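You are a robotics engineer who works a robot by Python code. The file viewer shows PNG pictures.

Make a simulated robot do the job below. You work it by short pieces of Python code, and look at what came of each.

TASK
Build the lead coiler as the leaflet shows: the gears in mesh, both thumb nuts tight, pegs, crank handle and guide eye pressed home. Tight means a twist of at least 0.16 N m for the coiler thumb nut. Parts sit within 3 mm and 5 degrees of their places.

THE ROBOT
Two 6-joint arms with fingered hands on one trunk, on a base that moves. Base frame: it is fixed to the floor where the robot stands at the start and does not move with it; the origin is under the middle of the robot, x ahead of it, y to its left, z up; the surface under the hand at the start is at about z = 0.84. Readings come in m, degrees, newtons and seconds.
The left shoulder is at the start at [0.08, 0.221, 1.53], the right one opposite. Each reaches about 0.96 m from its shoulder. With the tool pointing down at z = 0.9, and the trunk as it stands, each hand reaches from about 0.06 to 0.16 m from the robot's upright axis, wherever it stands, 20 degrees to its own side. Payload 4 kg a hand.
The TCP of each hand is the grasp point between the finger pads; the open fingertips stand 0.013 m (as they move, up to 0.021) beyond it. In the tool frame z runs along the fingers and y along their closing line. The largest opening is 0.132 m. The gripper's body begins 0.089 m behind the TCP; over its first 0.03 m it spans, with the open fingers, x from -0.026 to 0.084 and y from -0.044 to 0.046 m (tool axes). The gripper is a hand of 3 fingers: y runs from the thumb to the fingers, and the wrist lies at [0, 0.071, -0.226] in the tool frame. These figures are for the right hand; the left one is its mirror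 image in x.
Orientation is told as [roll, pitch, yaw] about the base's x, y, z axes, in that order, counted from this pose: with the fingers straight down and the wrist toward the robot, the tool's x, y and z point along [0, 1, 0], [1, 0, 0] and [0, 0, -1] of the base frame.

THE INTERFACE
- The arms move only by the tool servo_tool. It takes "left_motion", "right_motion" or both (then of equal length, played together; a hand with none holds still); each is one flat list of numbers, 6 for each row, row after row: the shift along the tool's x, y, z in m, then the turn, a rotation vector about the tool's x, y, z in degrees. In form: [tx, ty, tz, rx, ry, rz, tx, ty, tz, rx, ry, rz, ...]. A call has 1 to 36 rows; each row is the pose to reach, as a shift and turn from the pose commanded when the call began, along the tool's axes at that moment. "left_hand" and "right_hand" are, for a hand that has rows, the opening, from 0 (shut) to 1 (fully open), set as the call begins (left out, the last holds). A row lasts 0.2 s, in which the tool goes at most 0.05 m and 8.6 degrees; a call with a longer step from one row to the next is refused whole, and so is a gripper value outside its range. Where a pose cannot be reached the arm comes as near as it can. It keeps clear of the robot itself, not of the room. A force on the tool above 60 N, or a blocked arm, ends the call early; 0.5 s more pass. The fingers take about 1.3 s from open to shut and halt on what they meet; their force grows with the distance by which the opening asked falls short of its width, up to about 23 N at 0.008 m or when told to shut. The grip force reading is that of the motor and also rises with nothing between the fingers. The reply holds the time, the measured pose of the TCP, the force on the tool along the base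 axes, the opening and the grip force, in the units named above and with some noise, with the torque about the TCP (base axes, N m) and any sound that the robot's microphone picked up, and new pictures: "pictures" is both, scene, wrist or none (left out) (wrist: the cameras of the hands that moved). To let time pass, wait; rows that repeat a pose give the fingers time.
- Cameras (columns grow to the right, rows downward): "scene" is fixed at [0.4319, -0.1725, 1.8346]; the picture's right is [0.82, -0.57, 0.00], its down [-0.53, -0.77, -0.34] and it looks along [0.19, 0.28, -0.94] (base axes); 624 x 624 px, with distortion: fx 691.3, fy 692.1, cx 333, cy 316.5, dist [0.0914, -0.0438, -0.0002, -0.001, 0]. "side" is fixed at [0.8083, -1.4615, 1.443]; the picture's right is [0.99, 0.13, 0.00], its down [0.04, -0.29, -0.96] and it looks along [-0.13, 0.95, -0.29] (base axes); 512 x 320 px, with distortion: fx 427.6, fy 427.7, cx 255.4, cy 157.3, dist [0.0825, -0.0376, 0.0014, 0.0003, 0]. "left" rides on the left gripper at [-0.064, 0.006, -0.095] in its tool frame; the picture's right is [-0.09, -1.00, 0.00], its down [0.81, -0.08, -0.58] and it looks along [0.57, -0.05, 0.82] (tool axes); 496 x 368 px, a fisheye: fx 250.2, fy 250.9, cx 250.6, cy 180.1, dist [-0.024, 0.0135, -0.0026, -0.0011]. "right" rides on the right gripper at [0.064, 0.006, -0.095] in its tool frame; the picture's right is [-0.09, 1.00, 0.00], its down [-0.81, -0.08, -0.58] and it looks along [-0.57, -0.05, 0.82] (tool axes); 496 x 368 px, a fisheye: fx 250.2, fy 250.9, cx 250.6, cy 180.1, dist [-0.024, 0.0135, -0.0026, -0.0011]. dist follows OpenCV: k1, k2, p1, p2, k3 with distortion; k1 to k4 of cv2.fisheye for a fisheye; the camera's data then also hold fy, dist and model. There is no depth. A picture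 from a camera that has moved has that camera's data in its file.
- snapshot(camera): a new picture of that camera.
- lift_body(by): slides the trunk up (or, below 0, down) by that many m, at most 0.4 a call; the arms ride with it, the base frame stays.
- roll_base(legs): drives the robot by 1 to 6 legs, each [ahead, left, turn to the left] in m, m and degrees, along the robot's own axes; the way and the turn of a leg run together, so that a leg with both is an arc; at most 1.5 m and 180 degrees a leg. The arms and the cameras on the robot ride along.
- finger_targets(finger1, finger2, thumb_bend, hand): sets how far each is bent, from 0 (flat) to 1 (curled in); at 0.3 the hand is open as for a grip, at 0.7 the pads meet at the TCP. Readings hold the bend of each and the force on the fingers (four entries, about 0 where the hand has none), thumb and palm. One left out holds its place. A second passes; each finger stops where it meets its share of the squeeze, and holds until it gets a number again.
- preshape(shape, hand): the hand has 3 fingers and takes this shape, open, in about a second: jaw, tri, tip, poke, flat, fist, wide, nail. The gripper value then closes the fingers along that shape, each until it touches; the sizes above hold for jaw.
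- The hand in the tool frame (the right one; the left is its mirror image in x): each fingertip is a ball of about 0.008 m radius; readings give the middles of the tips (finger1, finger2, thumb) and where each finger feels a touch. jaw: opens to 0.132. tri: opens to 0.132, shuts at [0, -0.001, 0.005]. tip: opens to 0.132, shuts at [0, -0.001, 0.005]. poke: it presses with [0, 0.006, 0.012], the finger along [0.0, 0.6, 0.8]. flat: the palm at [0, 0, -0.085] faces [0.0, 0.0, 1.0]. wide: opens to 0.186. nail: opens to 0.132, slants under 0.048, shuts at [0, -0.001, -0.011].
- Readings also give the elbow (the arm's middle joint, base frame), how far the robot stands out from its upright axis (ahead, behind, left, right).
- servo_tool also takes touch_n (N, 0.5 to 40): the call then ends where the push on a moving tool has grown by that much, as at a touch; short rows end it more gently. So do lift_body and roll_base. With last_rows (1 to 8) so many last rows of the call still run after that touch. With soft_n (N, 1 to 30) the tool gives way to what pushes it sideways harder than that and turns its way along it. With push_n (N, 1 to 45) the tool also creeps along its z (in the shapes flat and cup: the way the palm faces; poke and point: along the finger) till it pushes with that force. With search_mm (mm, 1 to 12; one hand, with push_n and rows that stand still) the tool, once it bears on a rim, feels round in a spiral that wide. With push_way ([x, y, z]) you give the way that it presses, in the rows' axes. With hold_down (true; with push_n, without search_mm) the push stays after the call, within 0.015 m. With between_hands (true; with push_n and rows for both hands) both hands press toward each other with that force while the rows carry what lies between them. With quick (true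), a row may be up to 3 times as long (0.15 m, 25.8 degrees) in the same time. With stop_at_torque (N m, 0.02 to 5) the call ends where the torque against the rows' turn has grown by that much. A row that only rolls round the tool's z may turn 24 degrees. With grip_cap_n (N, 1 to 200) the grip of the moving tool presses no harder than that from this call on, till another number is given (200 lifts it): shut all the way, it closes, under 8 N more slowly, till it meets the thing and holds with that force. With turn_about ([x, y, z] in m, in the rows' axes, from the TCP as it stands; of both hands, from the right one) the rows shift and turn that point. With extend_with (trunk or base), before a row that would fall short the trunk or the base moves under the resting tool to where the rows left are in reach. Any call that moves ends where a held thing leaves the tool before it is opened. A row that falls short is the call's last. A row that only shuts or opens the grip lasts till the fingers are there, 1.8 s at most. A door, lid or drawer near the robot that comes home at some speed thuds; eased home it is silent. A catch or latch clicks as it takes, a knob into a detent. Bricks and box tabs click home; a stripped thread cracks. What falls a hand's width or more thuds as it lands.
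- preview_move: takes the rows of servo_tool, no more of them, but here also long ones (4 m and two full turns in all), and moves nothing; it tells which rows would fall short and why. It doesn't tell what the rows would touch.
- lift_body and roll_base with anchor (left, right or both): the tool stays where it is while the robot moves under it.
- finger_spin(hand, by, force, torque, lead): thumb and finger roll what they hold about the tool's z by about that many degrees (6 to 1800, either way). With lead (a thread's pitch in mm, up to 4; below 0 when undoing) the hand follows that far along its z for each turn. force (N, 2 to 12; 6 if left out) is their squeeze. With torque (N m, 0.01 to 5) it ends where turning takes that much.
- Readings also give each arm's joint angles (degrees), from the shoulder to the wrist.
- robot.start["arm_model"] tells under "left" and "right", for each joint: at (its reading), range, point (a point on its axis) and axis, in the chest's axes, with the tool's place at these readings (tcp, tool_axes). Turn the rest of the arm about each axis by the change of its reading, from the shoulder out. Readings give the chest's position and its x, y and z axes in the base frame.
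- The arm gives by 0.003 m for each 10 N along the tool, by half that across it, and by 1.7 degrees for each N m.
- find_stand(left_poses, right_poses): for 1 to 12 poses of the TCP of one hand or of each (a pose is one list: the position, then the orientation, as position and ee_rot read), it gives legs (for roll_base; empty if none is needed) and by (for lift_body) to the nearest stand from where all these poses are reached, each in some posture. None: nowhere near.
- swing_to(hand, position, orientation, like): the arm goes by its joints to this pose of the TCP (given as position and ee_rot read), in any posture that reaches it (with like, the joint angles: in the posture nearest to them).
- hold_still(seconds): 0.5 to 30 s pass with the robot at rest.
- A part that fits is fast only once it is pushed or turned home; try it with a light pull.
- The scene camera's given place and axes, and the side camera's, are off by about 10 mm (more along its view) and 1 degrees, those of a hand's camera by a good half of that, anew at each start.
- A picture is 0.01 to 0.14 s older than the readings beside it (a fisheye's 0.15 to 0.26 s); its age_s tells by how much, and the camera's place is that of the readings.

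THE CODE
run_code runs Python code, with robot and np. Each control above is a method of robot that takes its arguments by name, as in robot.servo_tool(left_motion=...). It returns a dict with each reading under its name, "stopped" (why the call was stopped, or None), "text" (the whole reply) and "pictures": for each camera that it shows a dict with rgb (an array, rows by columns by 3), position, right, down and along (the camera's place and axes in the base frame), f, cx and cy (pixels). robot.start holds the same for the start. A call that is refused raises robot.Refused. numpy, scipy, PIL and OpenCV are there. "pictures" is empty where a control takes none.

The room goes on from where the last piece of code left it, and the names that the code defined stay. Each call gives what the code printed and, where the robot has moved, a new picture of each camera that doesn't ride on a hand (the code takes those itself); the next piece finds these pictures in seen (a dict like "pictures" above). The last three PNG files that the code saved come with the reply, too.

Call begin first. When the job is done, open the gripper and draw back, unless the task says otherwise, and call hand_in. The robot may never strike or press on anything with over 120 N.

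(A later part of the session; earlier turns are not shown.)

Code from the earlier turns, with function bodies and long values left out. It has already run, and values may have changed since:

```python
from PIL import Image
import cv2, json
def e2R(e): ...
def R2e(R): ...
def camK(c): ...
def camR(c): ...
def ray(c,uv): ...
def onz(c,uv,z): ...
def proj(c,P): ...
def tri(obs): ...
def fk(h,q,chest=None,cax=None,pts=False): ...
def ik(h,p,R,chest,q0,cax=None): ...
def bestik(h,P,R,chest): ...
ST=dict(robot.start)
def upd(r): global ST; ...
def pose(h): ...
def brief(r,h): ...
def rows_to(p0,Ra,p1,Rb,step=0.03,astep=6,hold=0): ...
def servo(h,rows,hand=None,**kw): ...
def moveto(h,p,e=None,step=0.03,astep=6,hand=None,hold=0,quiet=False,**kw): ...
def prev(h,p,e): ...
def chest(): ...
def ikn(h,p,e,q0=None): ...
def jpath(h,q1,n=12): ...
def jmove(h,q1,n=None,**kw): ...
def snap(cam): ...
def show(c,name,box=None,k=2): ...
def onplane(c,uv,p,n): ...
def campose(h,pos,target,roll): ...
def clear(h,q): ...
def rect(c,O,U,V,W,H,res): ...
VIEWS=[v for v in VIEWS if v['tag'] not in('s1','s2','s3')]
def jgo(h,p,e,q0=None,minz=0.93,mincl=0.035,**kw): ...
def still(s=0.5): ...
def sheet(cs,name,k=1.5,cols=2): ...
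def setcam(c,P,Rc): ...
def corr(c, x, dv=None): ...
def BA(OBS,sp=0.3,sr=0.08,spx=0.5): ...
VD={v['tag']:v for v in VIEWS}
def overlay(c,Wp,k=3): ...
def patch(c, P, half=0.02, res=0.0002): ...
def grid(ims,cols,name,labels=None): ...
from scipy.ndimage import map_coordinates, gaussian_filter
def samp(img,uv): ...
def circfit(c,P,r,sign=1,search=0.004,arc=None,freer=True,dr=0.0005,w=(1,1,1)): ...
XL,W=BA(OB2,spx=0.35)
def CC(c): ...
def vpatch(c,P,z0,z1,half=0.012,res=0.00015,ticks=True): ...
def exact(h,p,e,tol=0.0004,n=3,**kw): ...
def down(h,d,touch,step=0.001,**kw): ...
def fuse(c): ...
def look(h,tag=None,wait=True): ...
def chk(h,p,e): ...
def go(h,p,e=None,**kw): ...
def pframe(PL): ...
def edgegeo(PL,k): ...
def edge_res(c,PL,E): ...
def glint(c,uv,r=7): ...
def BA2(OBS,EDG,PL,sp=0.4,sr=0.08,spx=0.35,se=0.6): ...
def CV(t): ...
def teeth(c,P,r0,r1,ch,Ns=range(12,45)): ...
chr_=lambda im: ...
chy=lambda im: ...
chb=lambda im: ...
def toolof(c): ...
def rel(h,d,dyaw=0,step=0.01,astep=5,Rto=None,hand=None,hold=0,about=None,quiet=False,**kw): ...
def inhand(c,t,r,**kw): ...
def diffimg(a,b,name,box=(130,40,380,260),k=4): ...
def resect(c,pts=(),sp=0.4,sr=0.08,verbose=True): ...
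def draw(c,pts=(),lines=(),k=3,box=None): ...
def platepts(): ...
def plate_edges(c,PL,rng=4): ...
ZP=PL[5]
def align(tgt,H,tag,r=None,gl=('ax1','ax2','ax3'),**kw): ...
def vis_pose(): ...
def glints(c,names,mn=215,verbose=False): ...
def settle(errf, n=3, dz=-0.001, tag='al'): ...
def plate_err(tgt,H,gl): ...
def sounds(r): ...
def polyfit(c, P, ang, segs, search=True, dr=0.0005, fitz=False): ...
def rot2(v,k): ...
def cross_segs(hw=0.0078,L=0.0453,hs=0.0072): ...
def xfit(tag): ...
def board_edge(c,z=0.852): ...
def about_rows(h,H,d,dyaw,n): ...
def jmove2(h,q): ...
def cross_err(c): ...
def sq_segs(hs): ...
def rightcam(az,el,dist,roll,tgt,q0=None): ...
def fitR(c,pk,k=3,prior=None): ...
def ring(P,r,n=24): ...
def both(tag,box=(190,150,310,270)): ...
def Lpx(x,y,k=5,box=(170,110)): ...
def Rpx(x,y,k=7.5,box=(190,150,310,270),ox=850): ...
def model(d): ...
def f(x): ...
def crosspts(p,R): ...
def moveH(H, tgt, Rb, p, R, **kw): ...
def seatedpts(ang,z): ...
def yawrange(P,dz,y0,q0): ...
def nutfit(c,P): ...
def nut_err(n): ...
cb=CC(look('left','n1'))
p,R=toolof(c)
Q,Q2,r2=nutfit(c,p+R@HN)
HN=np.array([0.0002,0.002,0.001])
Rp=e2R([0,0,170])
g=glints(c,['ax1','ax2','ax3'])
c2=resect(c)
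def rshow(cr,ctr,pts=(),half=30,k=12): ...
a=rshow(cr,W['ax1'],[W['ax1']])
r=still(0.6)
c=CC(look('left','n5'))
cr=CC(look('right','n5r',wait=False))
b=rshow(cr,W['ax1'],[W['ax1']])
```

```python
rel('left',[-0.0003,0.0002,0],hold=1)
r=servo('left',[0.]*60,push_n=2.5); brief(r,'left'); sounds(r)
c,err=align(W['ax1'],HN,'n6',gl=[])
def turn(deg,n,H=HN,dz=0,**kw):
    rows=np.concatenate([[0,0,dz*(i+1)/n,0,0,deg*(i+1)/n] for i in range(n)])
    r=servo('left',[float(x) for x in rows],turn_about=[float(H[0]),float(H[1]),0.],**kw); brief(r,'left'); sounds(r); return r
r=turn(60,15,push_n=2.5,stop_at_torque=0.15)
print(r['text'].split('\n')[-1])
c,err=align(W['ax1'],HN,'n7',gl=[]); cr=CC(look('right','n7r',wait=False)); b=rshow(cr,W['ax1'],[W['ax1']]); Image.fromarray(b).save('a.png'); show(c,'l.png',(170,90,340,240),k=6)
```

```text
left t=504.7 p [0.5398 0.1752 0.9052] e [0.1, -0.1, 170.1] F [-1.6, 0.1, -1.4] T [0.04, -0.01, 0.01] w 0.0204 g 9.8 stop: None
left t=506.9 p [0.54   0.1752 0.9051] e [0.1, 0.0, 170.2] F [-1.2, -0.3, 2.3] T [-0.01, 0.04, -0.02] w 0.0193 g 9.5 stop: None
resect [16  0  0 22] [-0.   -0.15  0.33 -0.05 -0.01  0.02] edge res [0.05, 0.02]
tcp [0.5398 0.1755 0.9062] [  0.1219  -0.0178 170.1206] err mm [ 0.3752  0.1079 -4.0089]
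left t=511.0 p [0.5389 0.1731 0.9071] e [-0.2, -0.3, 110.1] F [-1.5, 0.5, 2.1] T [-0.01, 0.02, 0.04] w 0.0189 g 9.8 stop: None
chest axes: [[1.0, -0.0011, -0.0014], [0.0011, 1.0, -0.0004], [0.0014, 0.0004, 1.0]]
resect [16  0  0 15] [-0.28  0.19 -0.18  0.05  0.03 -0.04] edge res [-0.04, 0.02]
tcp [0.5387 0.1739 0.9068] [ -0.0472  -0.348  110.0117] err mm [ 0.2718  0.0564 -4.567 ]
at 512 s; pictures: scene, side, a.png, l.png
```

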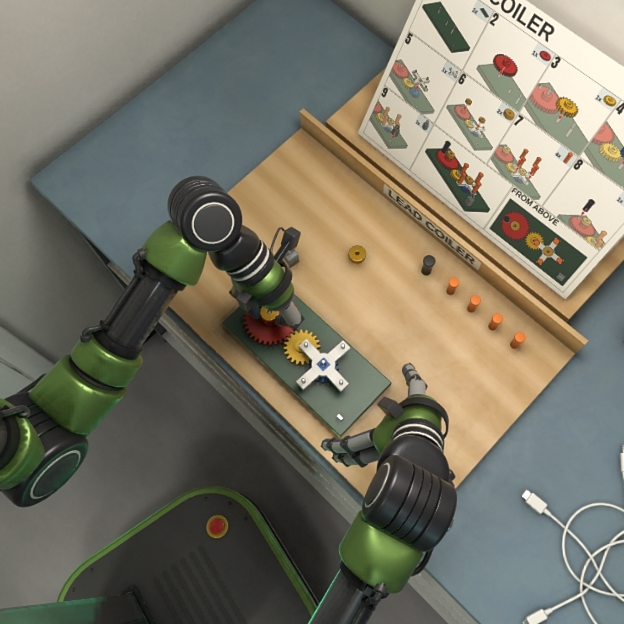

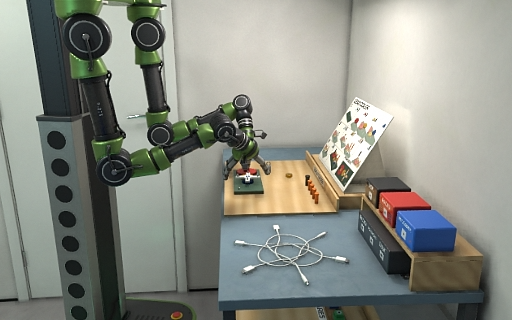

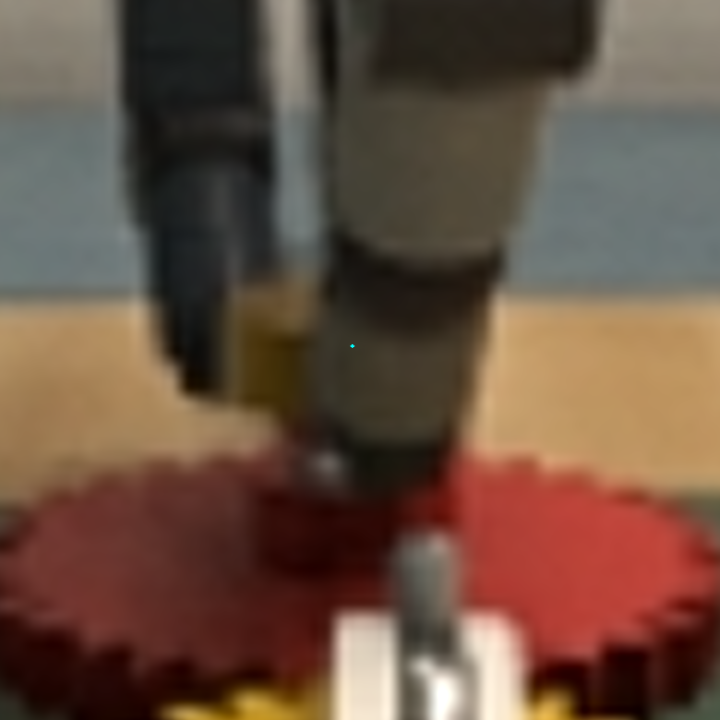

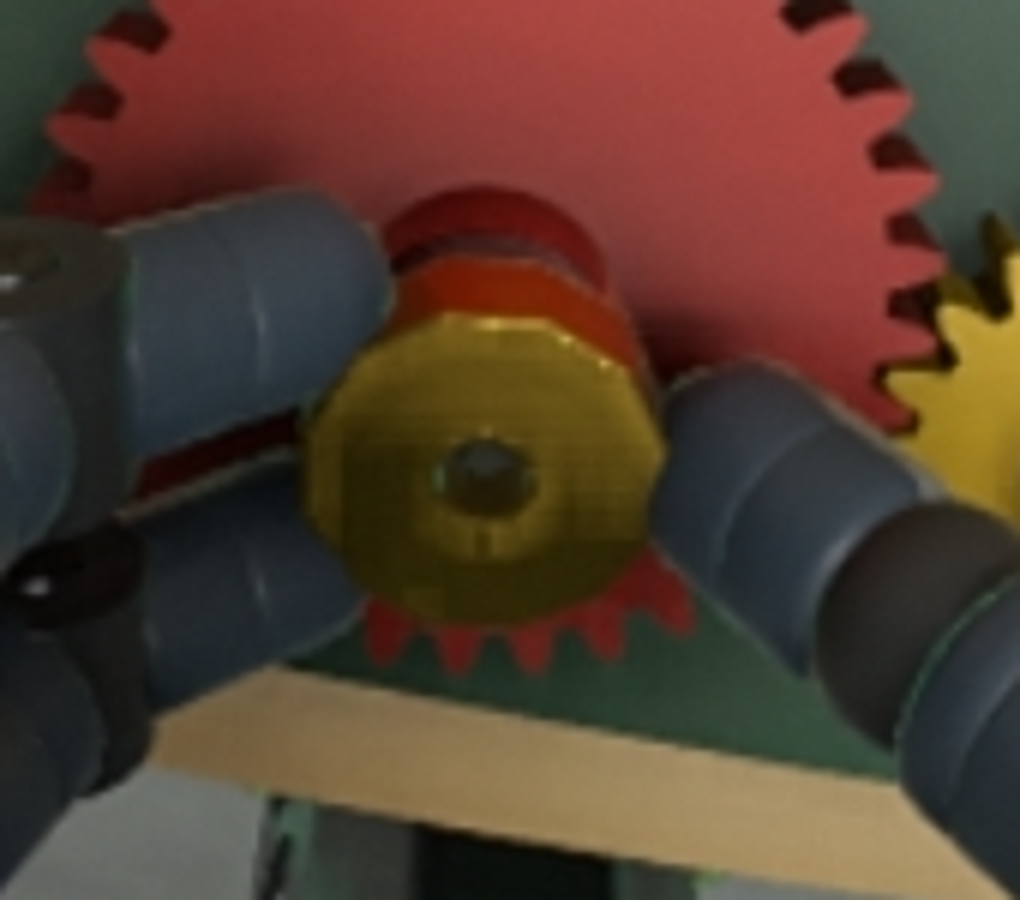

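```python
def nut_z(c,ax,z0):
    P=np.r_[W[ax][:2],z0]; best=None
    th=np.linspace(0,2*np.pi,48,endpoint=False)
    Q,rr,sc=circfit(c,P,0.0137,sign=0,search=0.002,arc=180,freer=False,dr=0.0006)
    d=Q-c['position']; hd=d[:2]/np.linalg.norm(d[:2]); t=((P-c['position'])[:2]@hd)/(d[:2]@hd)
    return (c['position']+d*t)[2]
def Tz(r): return r['left_wrist_torque'][2]
def reset_stroke(ax,yaw,ztcp,tag='ns',opening=0.235):
    servo('left',[0.]*18,hand=opening)
    p,R=pose('left'); Rb=e2R([0,0,yaw])
    r=servo('left',rows_to(p,R,np.r_[W[ax][:2]-(Rb@HN)[:2],ztcp],Rb,0.01,7))
    assert not r['stopped'],r['stopped']
    c=resect(CC(look('left',tag)),verbose=False); p,R=toolof(c); e=np.r_[W[ax][:2]-(p+R@HN)[:2],ztcp-p[2]]
    if np.linalg.norm(e)>0.0006: rel('left',e*0.8,quiet=True)
    return c
zn=0.905
for i in range(3):
    c=reset_stroke('ax1',170,zn+0.0012); zn=nut_z(c,'ax1',zn); print('nut top z %.4f'%zn)
    r=servo('left',[0.]*24,hand=0.0,grip_cap_n=10); print('  grip',r['left_width'],r['left_force'],r['left_finger forces'])
    r=turn(60,12,push_n=2,stop_at_torque=0.12)
    if r['stopped']: break
c=reset_stroke('ax1',170,zn+0.0012); zn=nut_z(c,'ax1',zn); print('nut top z %.4f'%zn)
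cr=CC(look('right','n8r',wait=False)); b=rshow(cr,W['ax1'],[W['ax1']]); Image.fromarray(b).save('a.png'); show(draw(c,ring(np.r_[W['ax1'][:2],zn],0.0137),k=6,box=(170,90,340,240)),'l.png',k=1)
```

```text
nut top z 0.9061
  grip 0.0188 [-0.8, -1.0, 0.4] [4.6, 5.9, 0.0, 0.1, 9.5, 0.0]
left t=521.1 p [0.5376 0.174  0.9046] e [0.0, -0.2, 110.1] F [-1.0, 0.6, 2.5] T [0.0, 0.04, 0.04] w 0.0198 g 9.8 stop: None
nut top z 0.9065
  grip 0.0196 [-1.6, 0.6, -0.9] [4.1, 3.4, 0.1, 0.0, 5.8, 0.1]
left t=530.9 p [0.5395 0.1736 0.9064] e [-0.2, 0.1, 110.2] F [-2.8, 1.4, 1.6] T [0.03, 0.03, 0.0] w 0.0196 g 10.6 stop: None
nut top z 0.9058
  grip 0.0199 [0.1, -0.9, 0.2] [4.6, 4.4, 0.0, 0.0, 9.1, 0.0]
left t=540.7 p [0.5391 0.174  0.9052] e [-0.2, -0.2, 110.2] F [-1.4, 0.9, 2.5] T [0.05, -0.01, 0.02] w 0.0199 g 10.0 stop: None
nut top z 0.9048
at 546 s; pictures: scene, side, a.png, l.png
```

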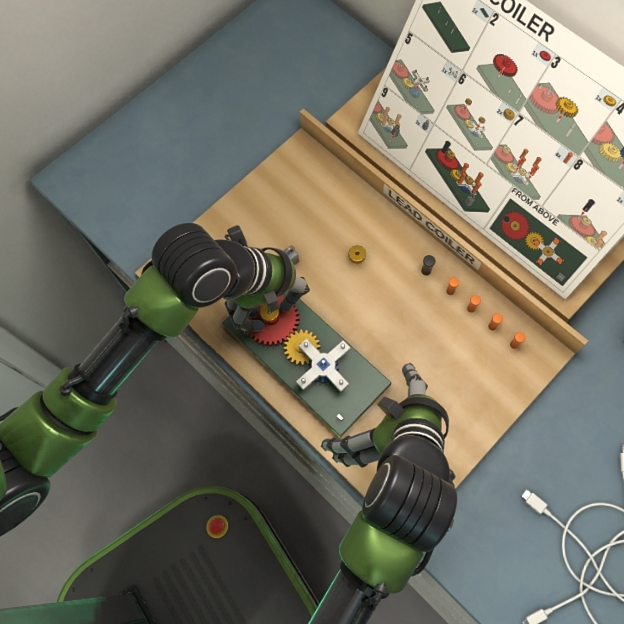

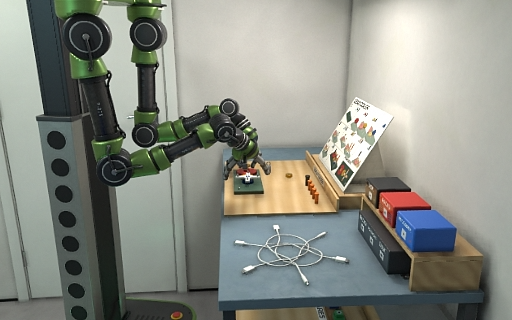

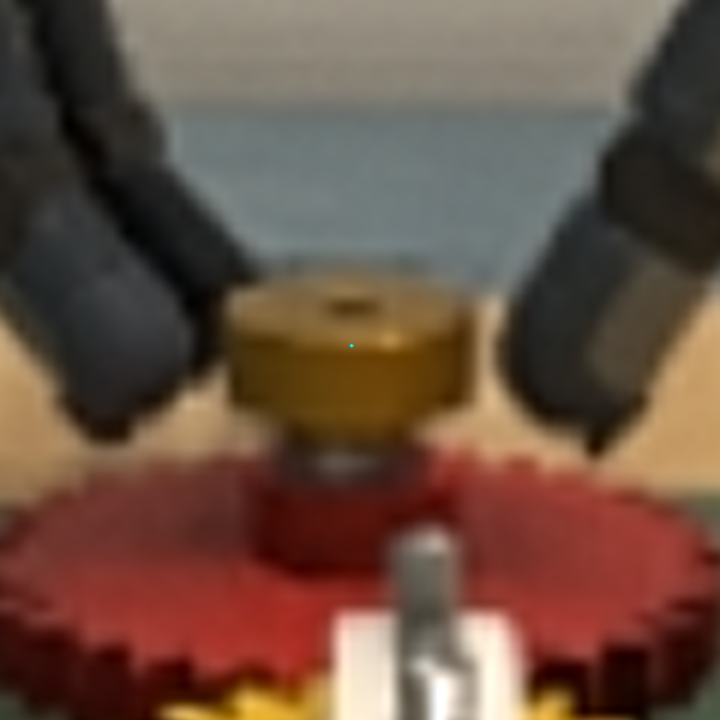

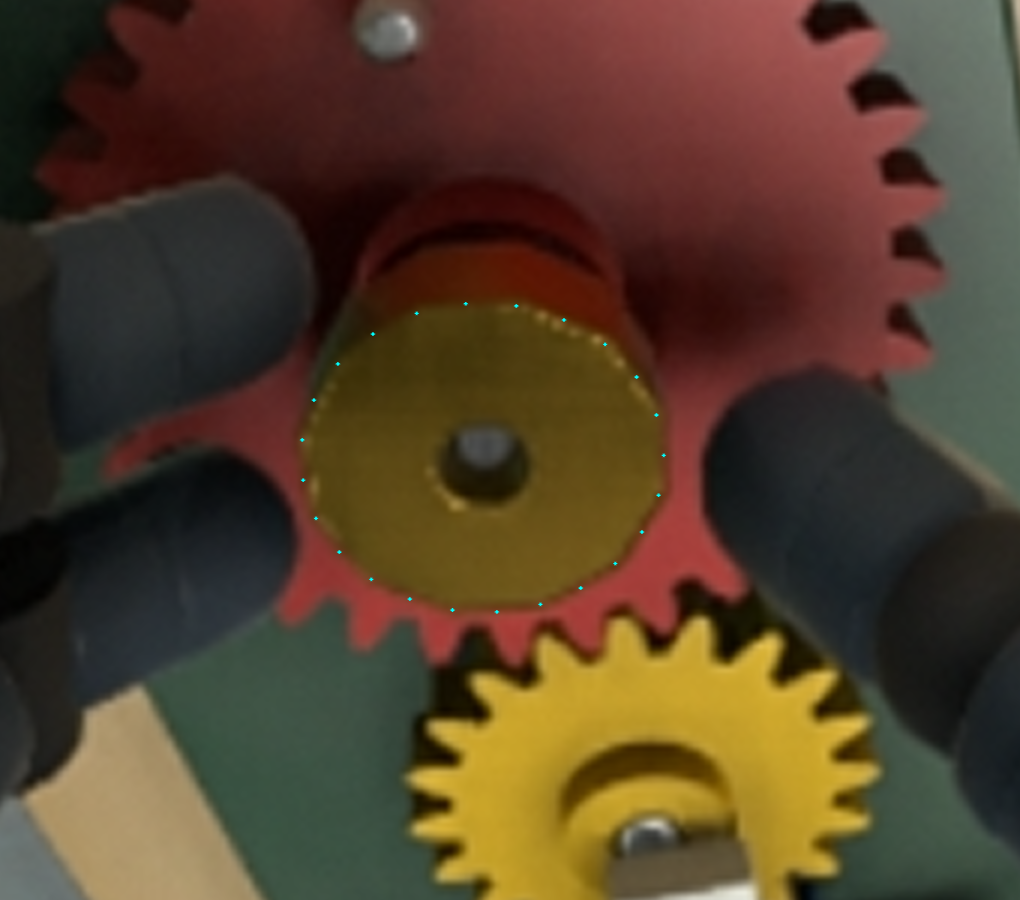

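```python
def strokes(ax,yaw0,deg,nmax,zn,dzt=0.0012,tq=0.10,cap=10,first=False):
    for i in range(nmax):
        if i or not first:
            c=reset_stroke(ax,yaw0,zn+dzt); z=nut_z(c,ax,zn); zn=0.5*(zn-0.0003)+0.5*z; print('nut top z %.4f (%.4f)'%(z,zn),end=' ')
        r=servo('left',[0.]*24,hand=0.0,grip_cap_n=cap); print('grip',r['left_width'],r['left_force'])
        r=turn(deg,int(deg/4),push_n=2,stop_at_torque=tq)
        if r['stopped'] or Tz(r)>tq: print('STOP at stroke',i); return zn,True
    return zn,False
zn,done=strokes('ax1',170,60,8,0.9052,first=True)
c=CC(look('left','n9')); cr=CC(look('right','n9r',wait=False)); b=rshow(cr,W['ax1'],[W['ax1']]); Image.fromarray(b).save('a.png'); show(c,'l.png',(170,90,340,240),k=6)
```

```text
grip 0.0195 [-0.4, 1.0, -0.1]
left t=550.7 p [0.5383 0.1746 0.905 ] e [0.2, 0.2, 109.9] F [-2.0, 1.8, 3.0] T [0.0, 0.04, 0.03] w 0.0202 g 10.2 stop: None
nut top z 0.9054 (0.9051) grip 0.0193 [-2.2, -0.2, -0.1]
left t=561.0 p [0.5391 0.1723 0.9061] e [-0.3, -0.2, 110.1] F [-2.9, 1.7, 0.9] T [0.01, 0.04, 0.04] w 0.0196 g 9.5 stop: None
nut top z 0.9061 (0.9054) grip 0.0179 [1.7, 0.1, 0.5]
left t=570.9 p [0.5397 0.1734 0.9036] e [-0.1, -0.1, 109.9] F [1.3, -0.1, 1.6] T [0.01, 0.04, 0.03] w 0.0179 g 9.8 stop: None
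nut top z 0.9059 (0.9055) grip 0.0196 [1.1, 0.1, -0.4]
left t=581.1 p [0.5397 0.1734 0.9047] e [-0.1, 0.0, 110.2] F [-0.3, -2.9, 1.7] T [-0.02, 0.01, 0.05] w 0.0206 g 10.0 stop: None
nut top z 0.9063 (0.9057) grip 0.0194 [-0.3, 0.2, 0.4]
left t=591.3 p [0.5389 0.1748 0.9061] e [-0.2, 0.2, 110.3] F [2.4, -0.5, 3.0] T [0.04, 0.02, 0.0] w 0.0195 g 9.9 stop: None
nut top z 0.9048 (0.9051) grip 0.0209 [-1.4, 1.1, 0.3]
left t=602.0 p [0.5389 0.1736 0.9047] e [0.2, -0.2, 109.7] F [-2.5, 2.2, 3.3] T [0.01, 0.01, 0.04] w 0.0209 g 10.4 stop: None
nut top z 0.9048 (0.9048) grip 0.0205 [1.6, -1.0, 0.2]
left t=612.2 p [0.5375 0.1737 0.9045] e [-0.2, -0.2, 110.1] F [0.0, 0.6, 3.1] T [0.03, 0.07, 0.04] w 0.0202 g 10.1 stop: None
nut top z 0.9046 (0.9046) grip 0.0207 [-1.3, 0.6, -1.0]
left t=623.1 p [0.5397 0.174  0.9036] e [-0.2, 0.0, 110.2] F [1.3, 0.1, 2.0] T [0.02, -0.02, 0.03] w 0.0212 g 10.2 stop: None
at 624 s; pictures: scene, side, a.png, l.png
```

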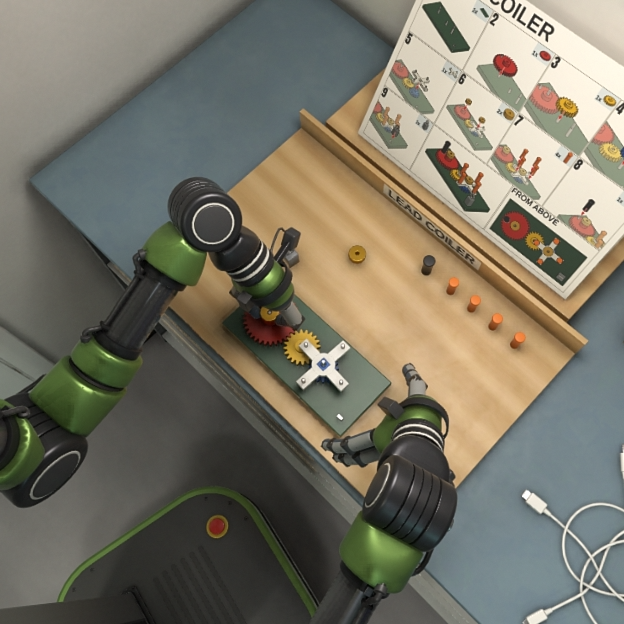

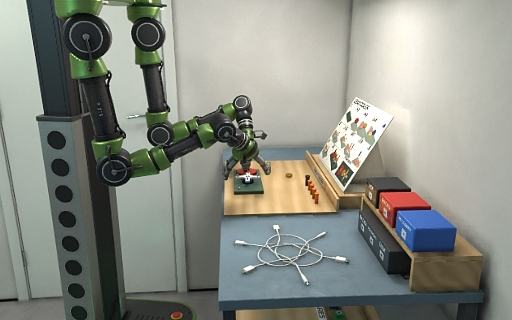

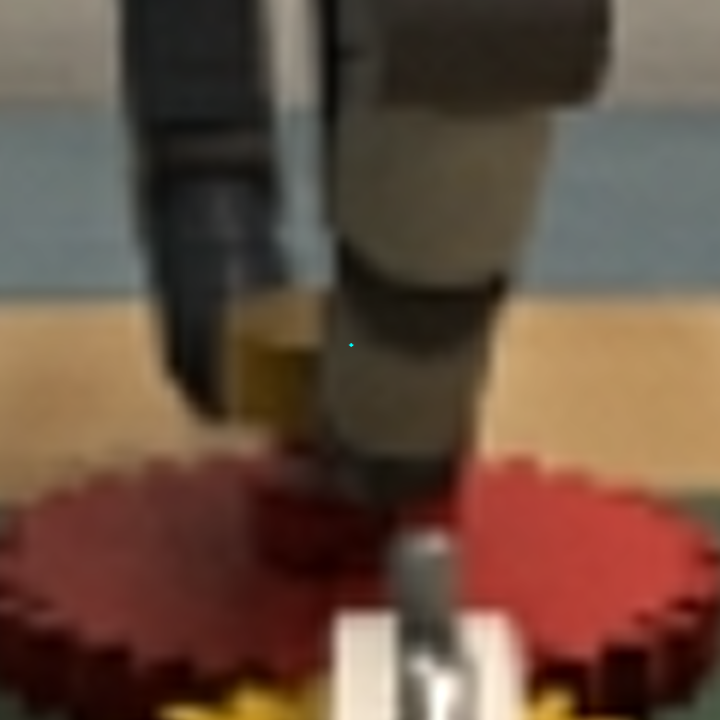

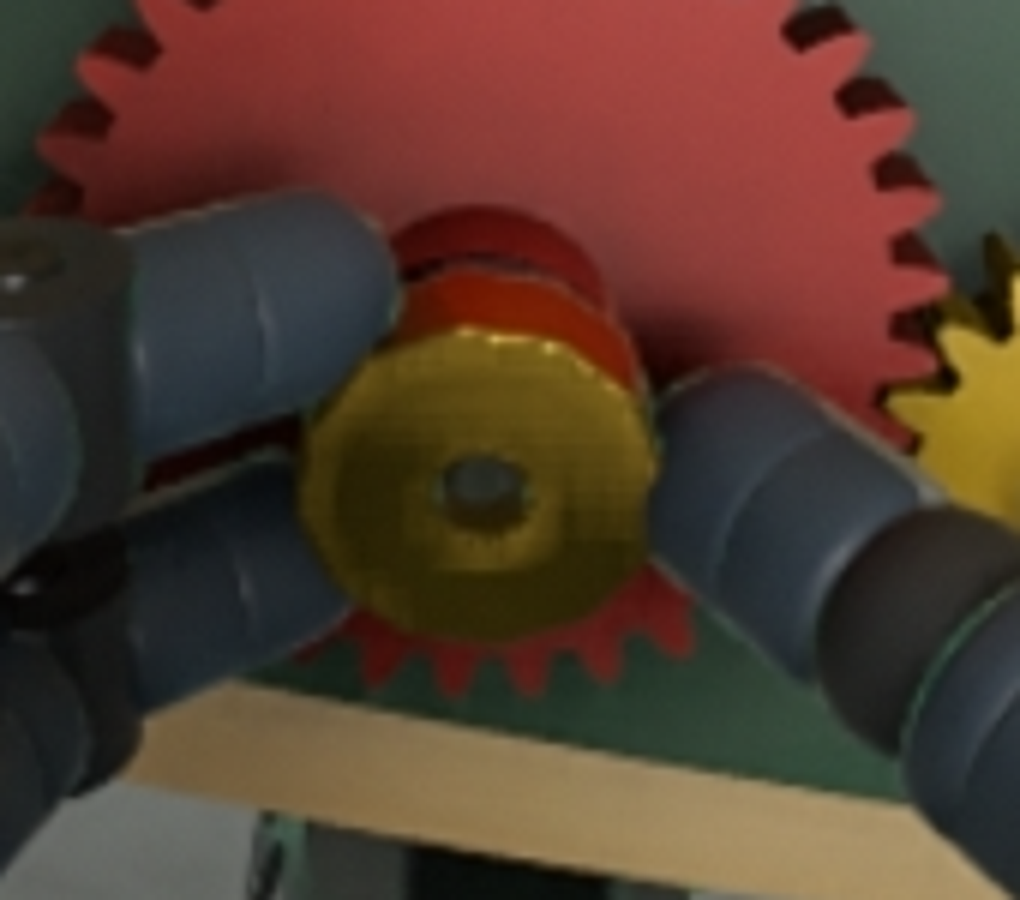

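```python
def nut_top_R(cr,ax,z0=0.9):
    # height of the nut's far top edge against the background, and its near top edge
    zs=np.arange(0.885,0.925,0.0001); d=W[ax][:2]-cr['position'][:2]; d/=np.linalg.norm(d); rt=np.array([d[1],-d[0]])
    pr=np.mean([samp(cr['rgb'],proj(cr,np.c_[np.tile(W[ax][:2]+d*0.0132+rt*o,(len(zs),1)),zs])) for o in(-0.004,-0.002,0,0.002,0.004)],0)
    g=np.gradient(gaussian_filter(pr[:,0]-pr[:,2],4)); i=np.argmin(g[100:330])+100
    w=np.clip(-g[i-15:i+16],0,None); return float(w@zs[i-15:i+16]/w.sum())
for t in('n5r','n8r'): print(t,nut_top_R(CC(VD[t]),'ax1'))
def strokes(ax,yaw0,deg,nmax,zn,dzt=0.0015,tq=0.10,cap=10,first=False):
    for i in range(nmax):
        if i or not first:
            c=reset_stroke(ax,yaw0,zn+dzt); z=nut_z(c,ax,zn); zr=nut_top_R(CC(look('right','tmpr',wait=False)),ax); VIEWS.pop(); VIEWS.pop()
            zn=0.6*(zn-0.00017)+0.4*z; print('nut top z %.4f (%.4f) right %.4f'%(z,zn,zr),end=' ')
        r=servo('left',[0.]*24,hand=0.0,grip_cap_n=cap); print('grip',r['left_width'],r['left_force'])
        r=turn(deg,int(deg/4),push_n=2,stop_at_torque=tq)
        if r['stopped'] or Tz(r)>tq: print('STOP at stroke',i); return zn,True
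    return zn,False
zn,done=strokes('ax1',170,60,10,0.9042)
c=CC(look('left','n9')); cr=CC(look('right','n9r',wait=False)); b=rshow(cr,W['ax1'],[W['ax1']]); Image.fromarray(b).save('a.png'); show(c,'l.png',(170,90,340,240),k=6)
```

```text
n5r 0.9063525222852469
n8r 0.9059684856271067
nut top z 0.9050 (0.9044) right 0.9045 grip 0.0182 [-0.3, 0.0, -0.9]
left t=633.5 p [0.5393 0.174  0.9045] e [-0.1, -0.2, 110.3] F [1.1, -1.3, 2.4] T [0.03, 0.0, 0.05] w 0.0197 g 10.2 stop: None
nut top z 0.9045 (0.9044) right 0.9045 grip 0.0209 [-0.7, -0.8, -0.3]
left t=643.2 p [0.5382 0.173  0.9034] e [0.1, -0.1, 110.1] F [-2.0, 1.4, 0.2] T [0.03, 0.01, 0.06] w 0.0209 g 9.8 stop: None
nut top z 0.9050 (0.9045) right 0.9045 grip 0.0211 [1.2, 0.1, 0.9]
left t=653.4 p [0.5387 0.1749 0.9055] e [-0.1, 0.0, 110.1] F [1.7, -0.5, 1.8] T [0.0, 0.0, 0.05] w 0.0198 g 10.3 stop: None
nut top z 0.9038 (0.9041) right 0.9044 grip 0.0206 [1.0, 0.6, -0.8]
left t=663.4 p [0.5395 0.1739 0.9049] e [0.1, 0.1, 109.8] F [3.2, -0.2, 1.8] T [0.03, 0.0, 0.09] w 0.0206 g 10.0 stop: None
nut top z 0.9043 (0.9041) right 0.9042 grip 0.0199 [-0.3, -1.6, 0.1]
left t=673.3 p [0.5392 0.1738 0.9052] e [-0.2, 0.0, 110.1] F [-0.7, -1.9, 1.9] T [0.02, 0.01, 0.02] w 0.0191 g 9.7 stop: None
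nut top z 0.9031 (0.9036) right 0.9041 grip 0.0192 [1.2, 0.1, -0.3]
left t=683.7 p [0.5391 0.1737 0.9038] e [-0.1, -0.2, 110.1] F [-0.9, 0.5, 1.0] T [0.01, 0.04, 0.0] w 0.0192 g 10.1 stop: None
nut top z 0.9037 (0.9035) right 0.9031 grip 0.022 [0.0, 1.5, -0.2]
left t=693.3 p [0.5388 0.1748 0.9048] e [0.2, 0.1, 110.0] F [1.1, -0.2, 3.4] T [0.02, 0.01, 0.0] w 0.0218 g 10.0 stop: None
nut top z 0.9038 (0.9035) right 0.9031 grip 0.0187 [2.2, 0.6, 0.3]
left t=703.8 p [0.5381 0.1724 0.9059] e [-0.3, -0.1, 109.8] F [0.5, -0.8, 2.1] T [-0.05, 0.0, 0.01] w 0.0195 g 10.3 stop: None
nut top z 0.9035 (0.9034) right 0.9030 grip 0.0186 [2.2, -1.1, 0.3]
left t=714.1 p [0.5393 0.1737 0.9027] e [0.0, 0.0, 110.1] F [1.1, -1.5, 2.4] T [0.02, -0.01, 0.01] w 0.0192 g 10.3 stop: None
nut top z 0.9035 (0.9033) right 0.9030 grip 0.022 [1.6, -0.8, 0.0]
left t=724.3 p [0.5391 0.1729 0.905 ] e [-0.3, -0.1, 110.2] F [1.9, -0.7, 2.1] T [0.03, -0.03, 0.04] w 0.0215 g 10.0 stop: None
at 725 s; pictures: scene, side, a.png, l.png
```

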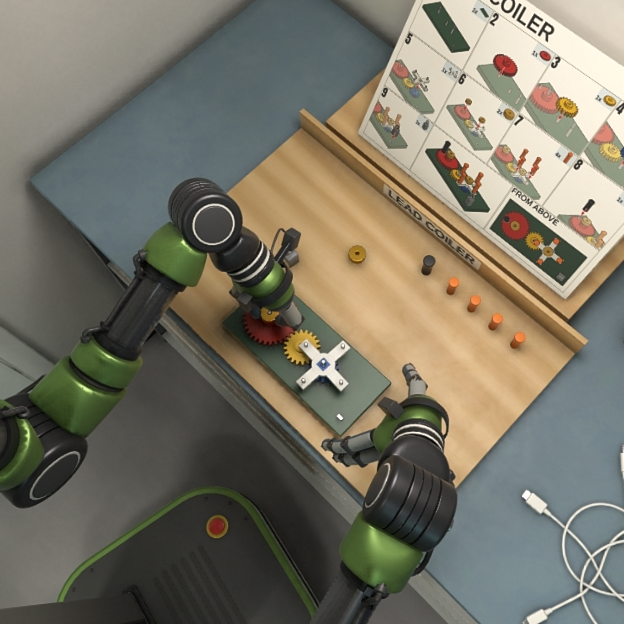

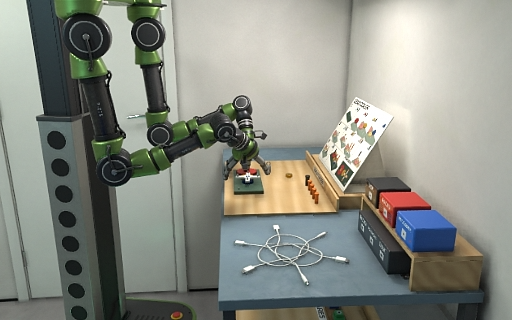

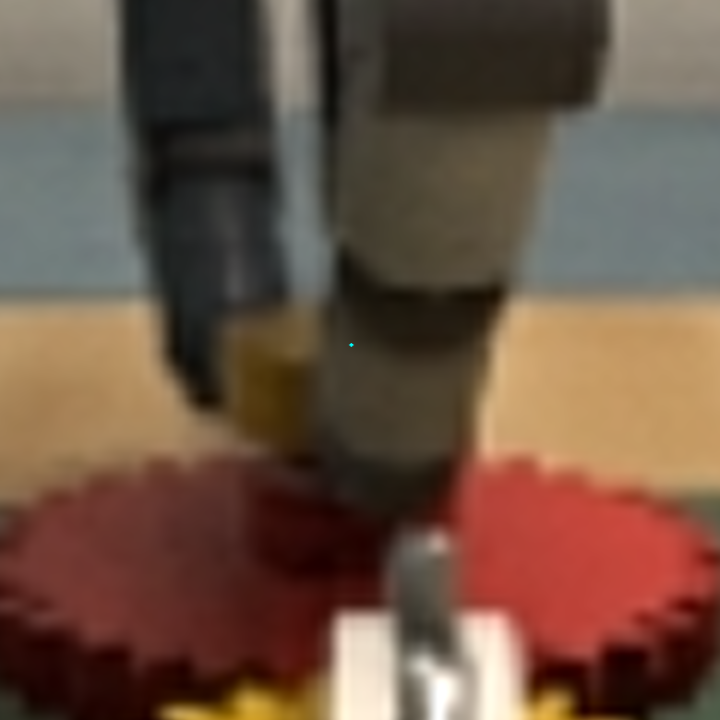

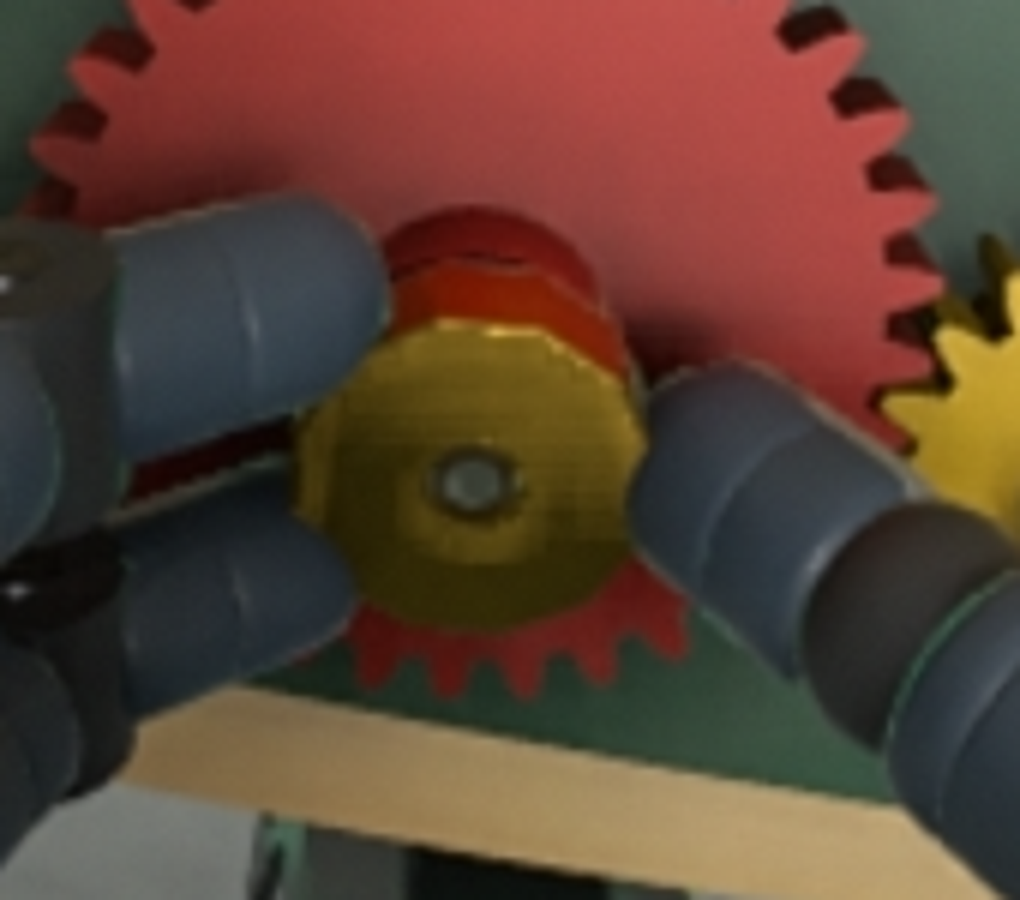

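```python
zn,done=strokes('ax1',170,60,12,0.9028,dzt=0.001)
c=CC(look('left','n9')); cr=CC(look('right','n9r',wait=False)); b=rshow(cr,W['ax1'],[W['ax1']]); Image.fromarray(b).save('a.png'); show(c,'l.png',(170,90,340,240),k=6); brief(ST,'left')
```

```text
nut top z 0.9013 (0.9021) right 0.9030 grip 0.0205 [-0.4, -0.9, 0.5]
left t=734.8 p [0.5393 0.1741 0.9009] e [0.2, -0.1, 110.2] F [-1.5, 1.3, 1.5] T [0.05, 0.03, -0.01] w 0.0203 g 10.1 stop: None
nut top z 0.9029 (0.9023) right 0.9031 grip 0.0194 [-0.6, -0.8, 0.7]
left t=745.0 p [0.539  0.1732 0.9023] e [-0.2, -0.1, 109.8] F [-2.0, 1.5, 1.9] T [0.04, 0.01, 0.01] w 0.0207 g 9.6 stop: None
nut top z 0.9030 (0.9025) right 0.9030 grip 0.019 [-2.1, 0.3, 0.1]
left t=754.6 p [0.5394 0.1744 0.902 ] e [0.2, -0.2, 120.4] F [-1.4, 0.9, 0.6] T [-0.02, 0.01, 0.06] w 0.0199 g 10.3 stop: stopped in row 14 (left hand): the torque grew by the amount asked; the commanded pose is now the measured one
STOP at stroke 2
left t=755.1 p [0.5395 0.1744 0.9021] e [0.2, -0.2, 120.6] F [-1.3, 0.7, -0.1] T [0.02, 0.03, 0.06] w 0.0199 g 10.6 stop: None
at 755 s; pictures: scene, side, a.png, l.png
```

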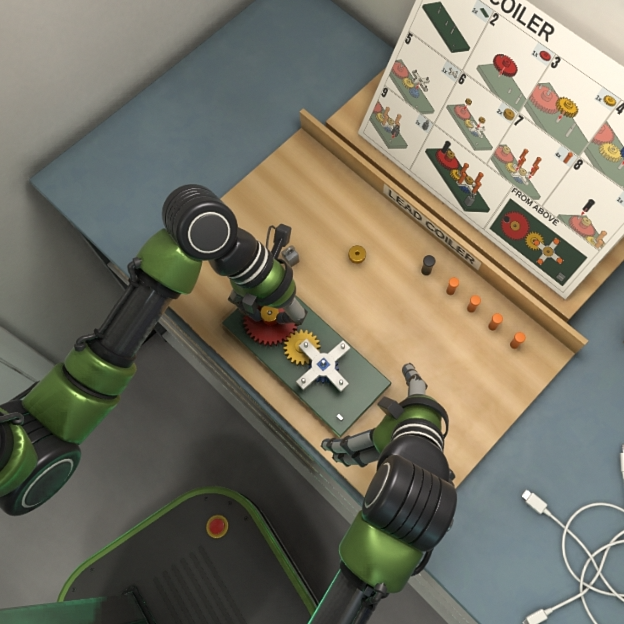

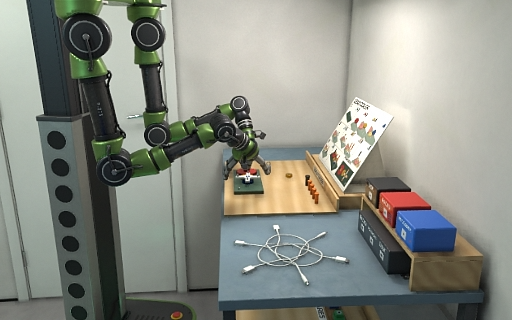

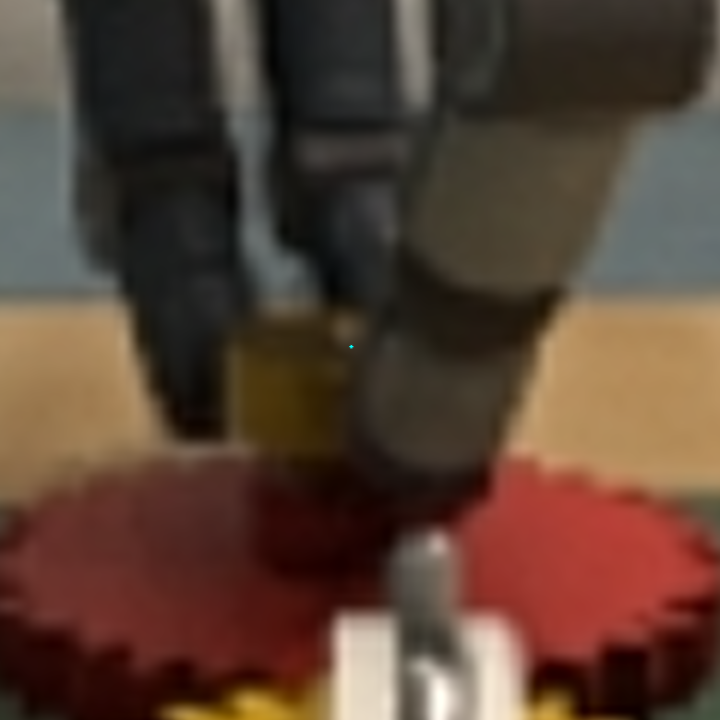

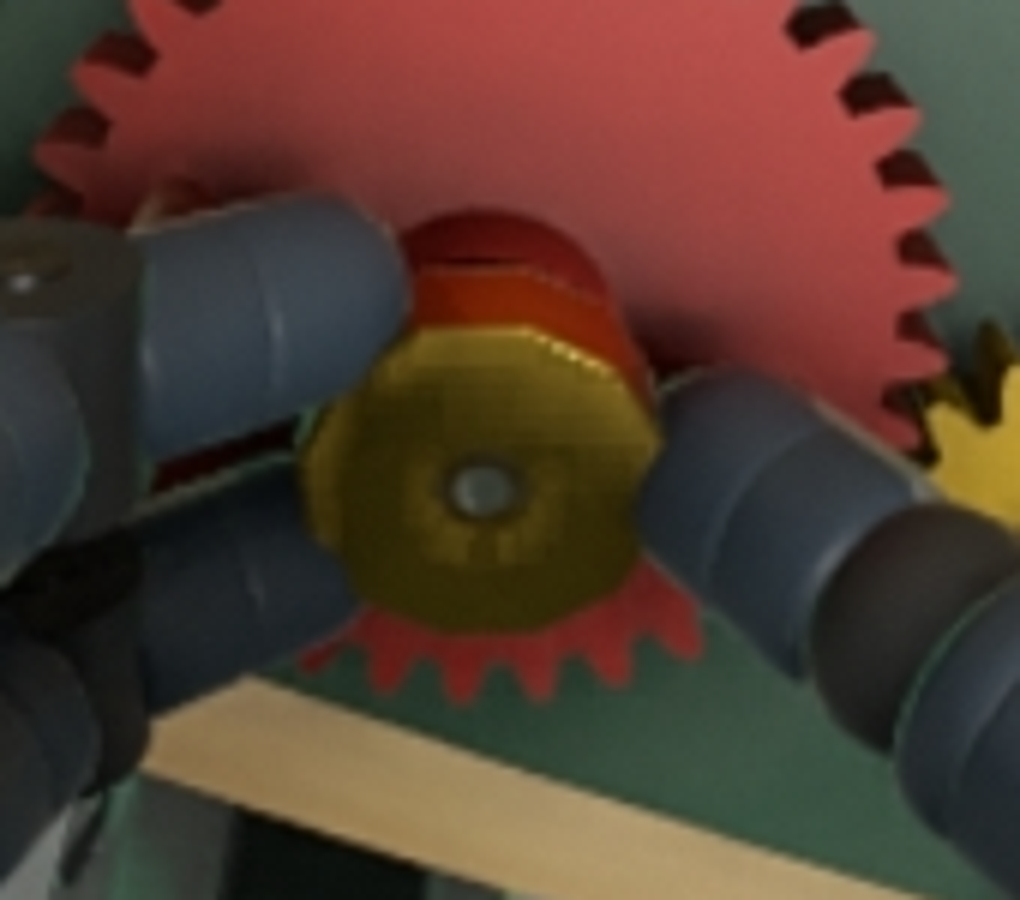

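```python
def meanT(n=4,s=0.5):
    T=[];F=[]
    for i in range(n): r=still(s); T.append(r['left_wrist_torque']); F.append(r['left_force'])
    return np.mean(T,0),np.mean(F,0)
def plate_shift(a,b,box=(150,70,330,135)):
    A=cv2.cvtColor(a['rgb'],cv2.COLOR_RGB2GRAY).astype(np.float32); B=cv2.cvtColor(b['rgb'],cv2.COLOR_RGB2GRAY).astype(np.float32)
    x0,y0,x1,y1=box; M=np.eye(2,3,dtype=np.float32)
    try: cc,M=cv2.findTransformECC(A[y0:y1,x0:x1],B[y0:y1,x0:x1],M,cv2.MOTION_TRANSLATION,(3,50,1e-5),None,1)
    except Exception as e: return None
    return M[:,2].round(2)
c=reset_stroke('ax1',170,0.9022); T0,F0=meanT(8); print('baseline',T0,F0)
cr0=look('right','pr0',wait=False); print('since first view',plate_shift(VD['n5r'],cr0))
r=servo('left',[0.]*30,hand=0.0,grip_cap_n=22); brief(r,'left'); print(r['left_finger forces'])
tot=0
for i in range(14):
    rows=np.concatenate([[0,0,0,0,0,3*(j+1)/3] for j in range(3)])
    r=servo('left',[float(x) for x in rows],turn_about=[0.0002,0.002,0.]); tot+=3; sounds(r)
    T,F=meanT(3); sh=plate_shift(cr0,snap('right'))
    print(tot,'yaw',ST['left_ee_rot'][2],'Tz %.3f'%(T[2]-T0[2]),'F',F.round(1),'grip',ST['left_finger_force'],ST['left_width'],'plate px',sh)
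    if T[2]-T0[2]>0.20 or np.abs(sh).max()>0.7: break
c=CC(look('left','n10')); show(c,'l.png',(170,90,340,240),k=6)
```

```text
baseline [ 0.0062 -0.0012  0.0037] [-0.1  -0.1   0.15]
since first view [0.17 0.18]
left t=765.7 p [0.5404 0.1738 0.9018] e [-0.3, -0.1, 170.1] F [-0.1, 0.5, -0.2] T [-0.01, 0.05, -0.04] w 0.0206 g 15.6 stop: None
[6.9, 7.1, 0.1, 0.0, 13.0, 0.0]
3 yaw 167.4 Tz 0.053 F [ 1.3 -0.5 -0.2] grip 22.0 0.0196 plate px [0.2  0.14]
6 yaw 164.5 Tz 0.153 F [ 0.3 -2.5  0.2] grip 22.5 0.0195 plate px [0.14 0.28]
9 yaw 161.6 Tz 0.173 F [-0.8 -3.7  0.1] grip 21.6 0.0195 plate px [0.11 0.36]
12 yaw 158.6 Tz 0.196 F [-0.2 -3.5 -0.4] grip 22.2 0.0195 plate px [0.11 0.37]
15 yaw 155.7 Tz 0.230 F [ 0.6 -3.6  0. ] grip 22.4 0.0195 plate px [0.15 0.37]
at 779 s; pictures: scene, side, l.png
```

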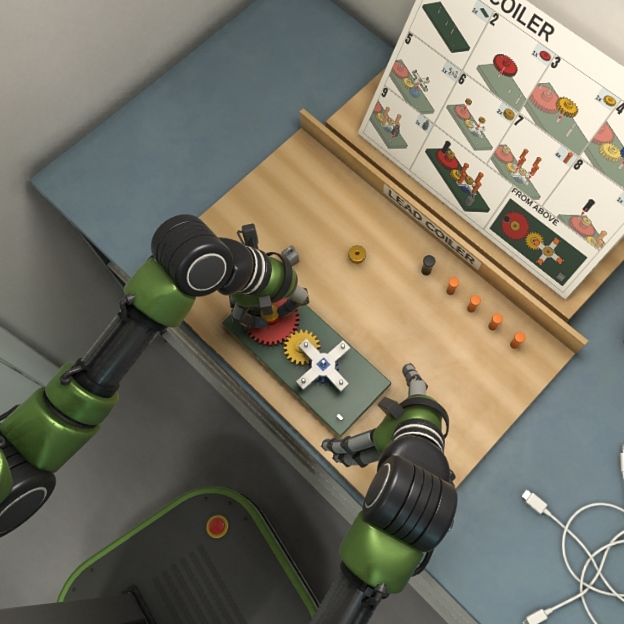

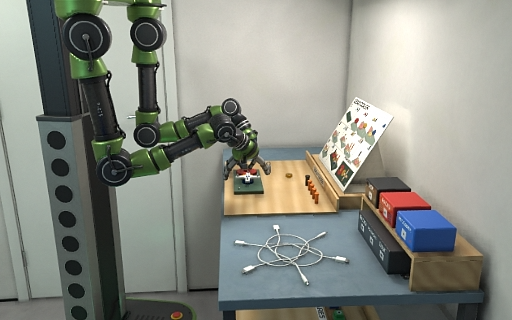

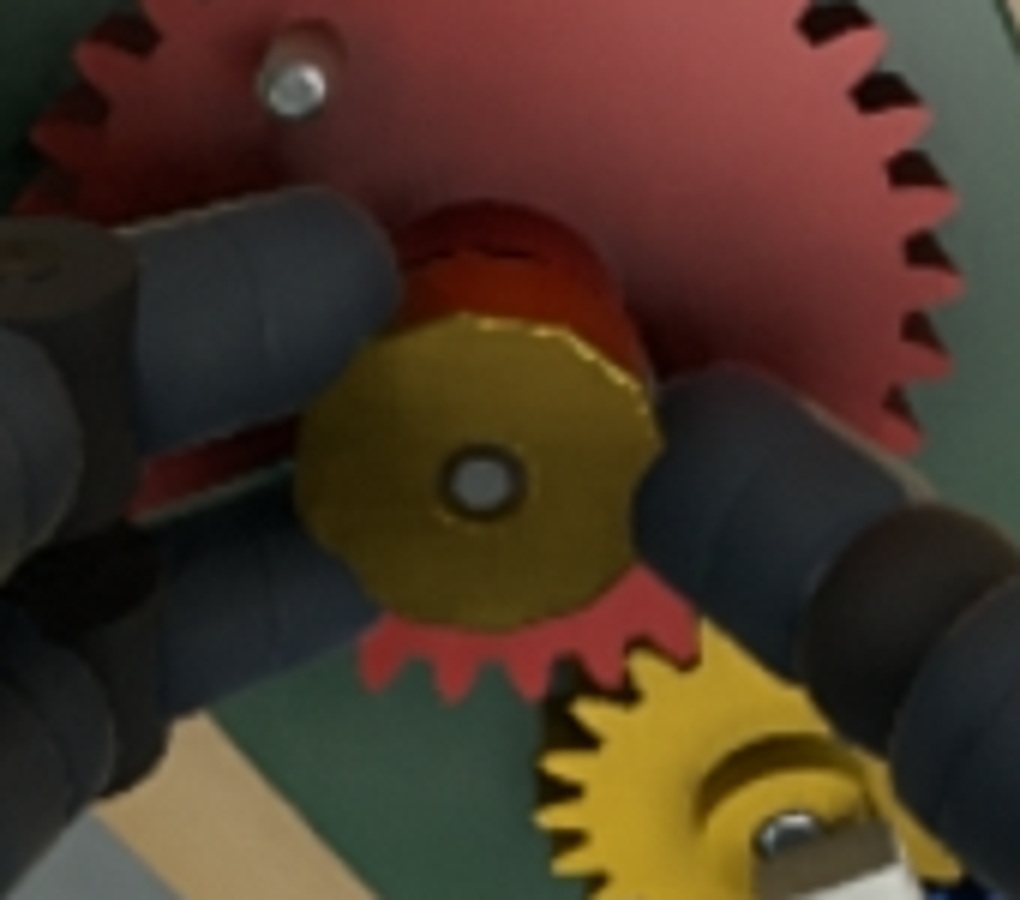

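```python
T,F=meanT(10); print(T-T0,F)
r=servo('left',[0.]*24,hand=0.26); brief(r,'left'); sounds(r)
rel('left',[0,0,0.05],step=0.008)
c=resect(CC(look('left','n11'))); print(nut_z(c,'ax1',0.902),teeth(c,np.r_[W['ax1'][:2],ZP+0.010],0.038,0.042,chr_))
cr=CC(look('right','n11r',wait=False)); b=rshow(cr,W['ax1']-[0,0,0.01],[W['ax1']]); Image.fromarray(b).save('a.png'); show(c,'l.png')
```

```text
[-0.0112  0.0203  0.2172] [ 0.25 -3.28  0.11]
left t=786.0 p [0.5393 0.1745 0.9009] e [0.1, 0.0, 155.4] F [0.3, -0.5, -0.5] T [-0.04, 0.02, 0.01] w 0.0341 g 0.1 stop: None
left t=788.0 p [0.5395 0.175  0.9519] e [0.1, 0.1, 155.4] F [0.0, 0.1, -0.1] T [0.04, -0.01, -0.02] w 0.0341 g 0.1 stop: None
resect [13  0  0 35] [ 0.04  0.09 -0.14  0.03 -0.01 -0.01] edge res [-0.02, 0.0]
0.9032231139373579 (32, np.float64(10.42), np.float64(14.3))
at 788 s; pictures: scene, side, a.png, l.png
```

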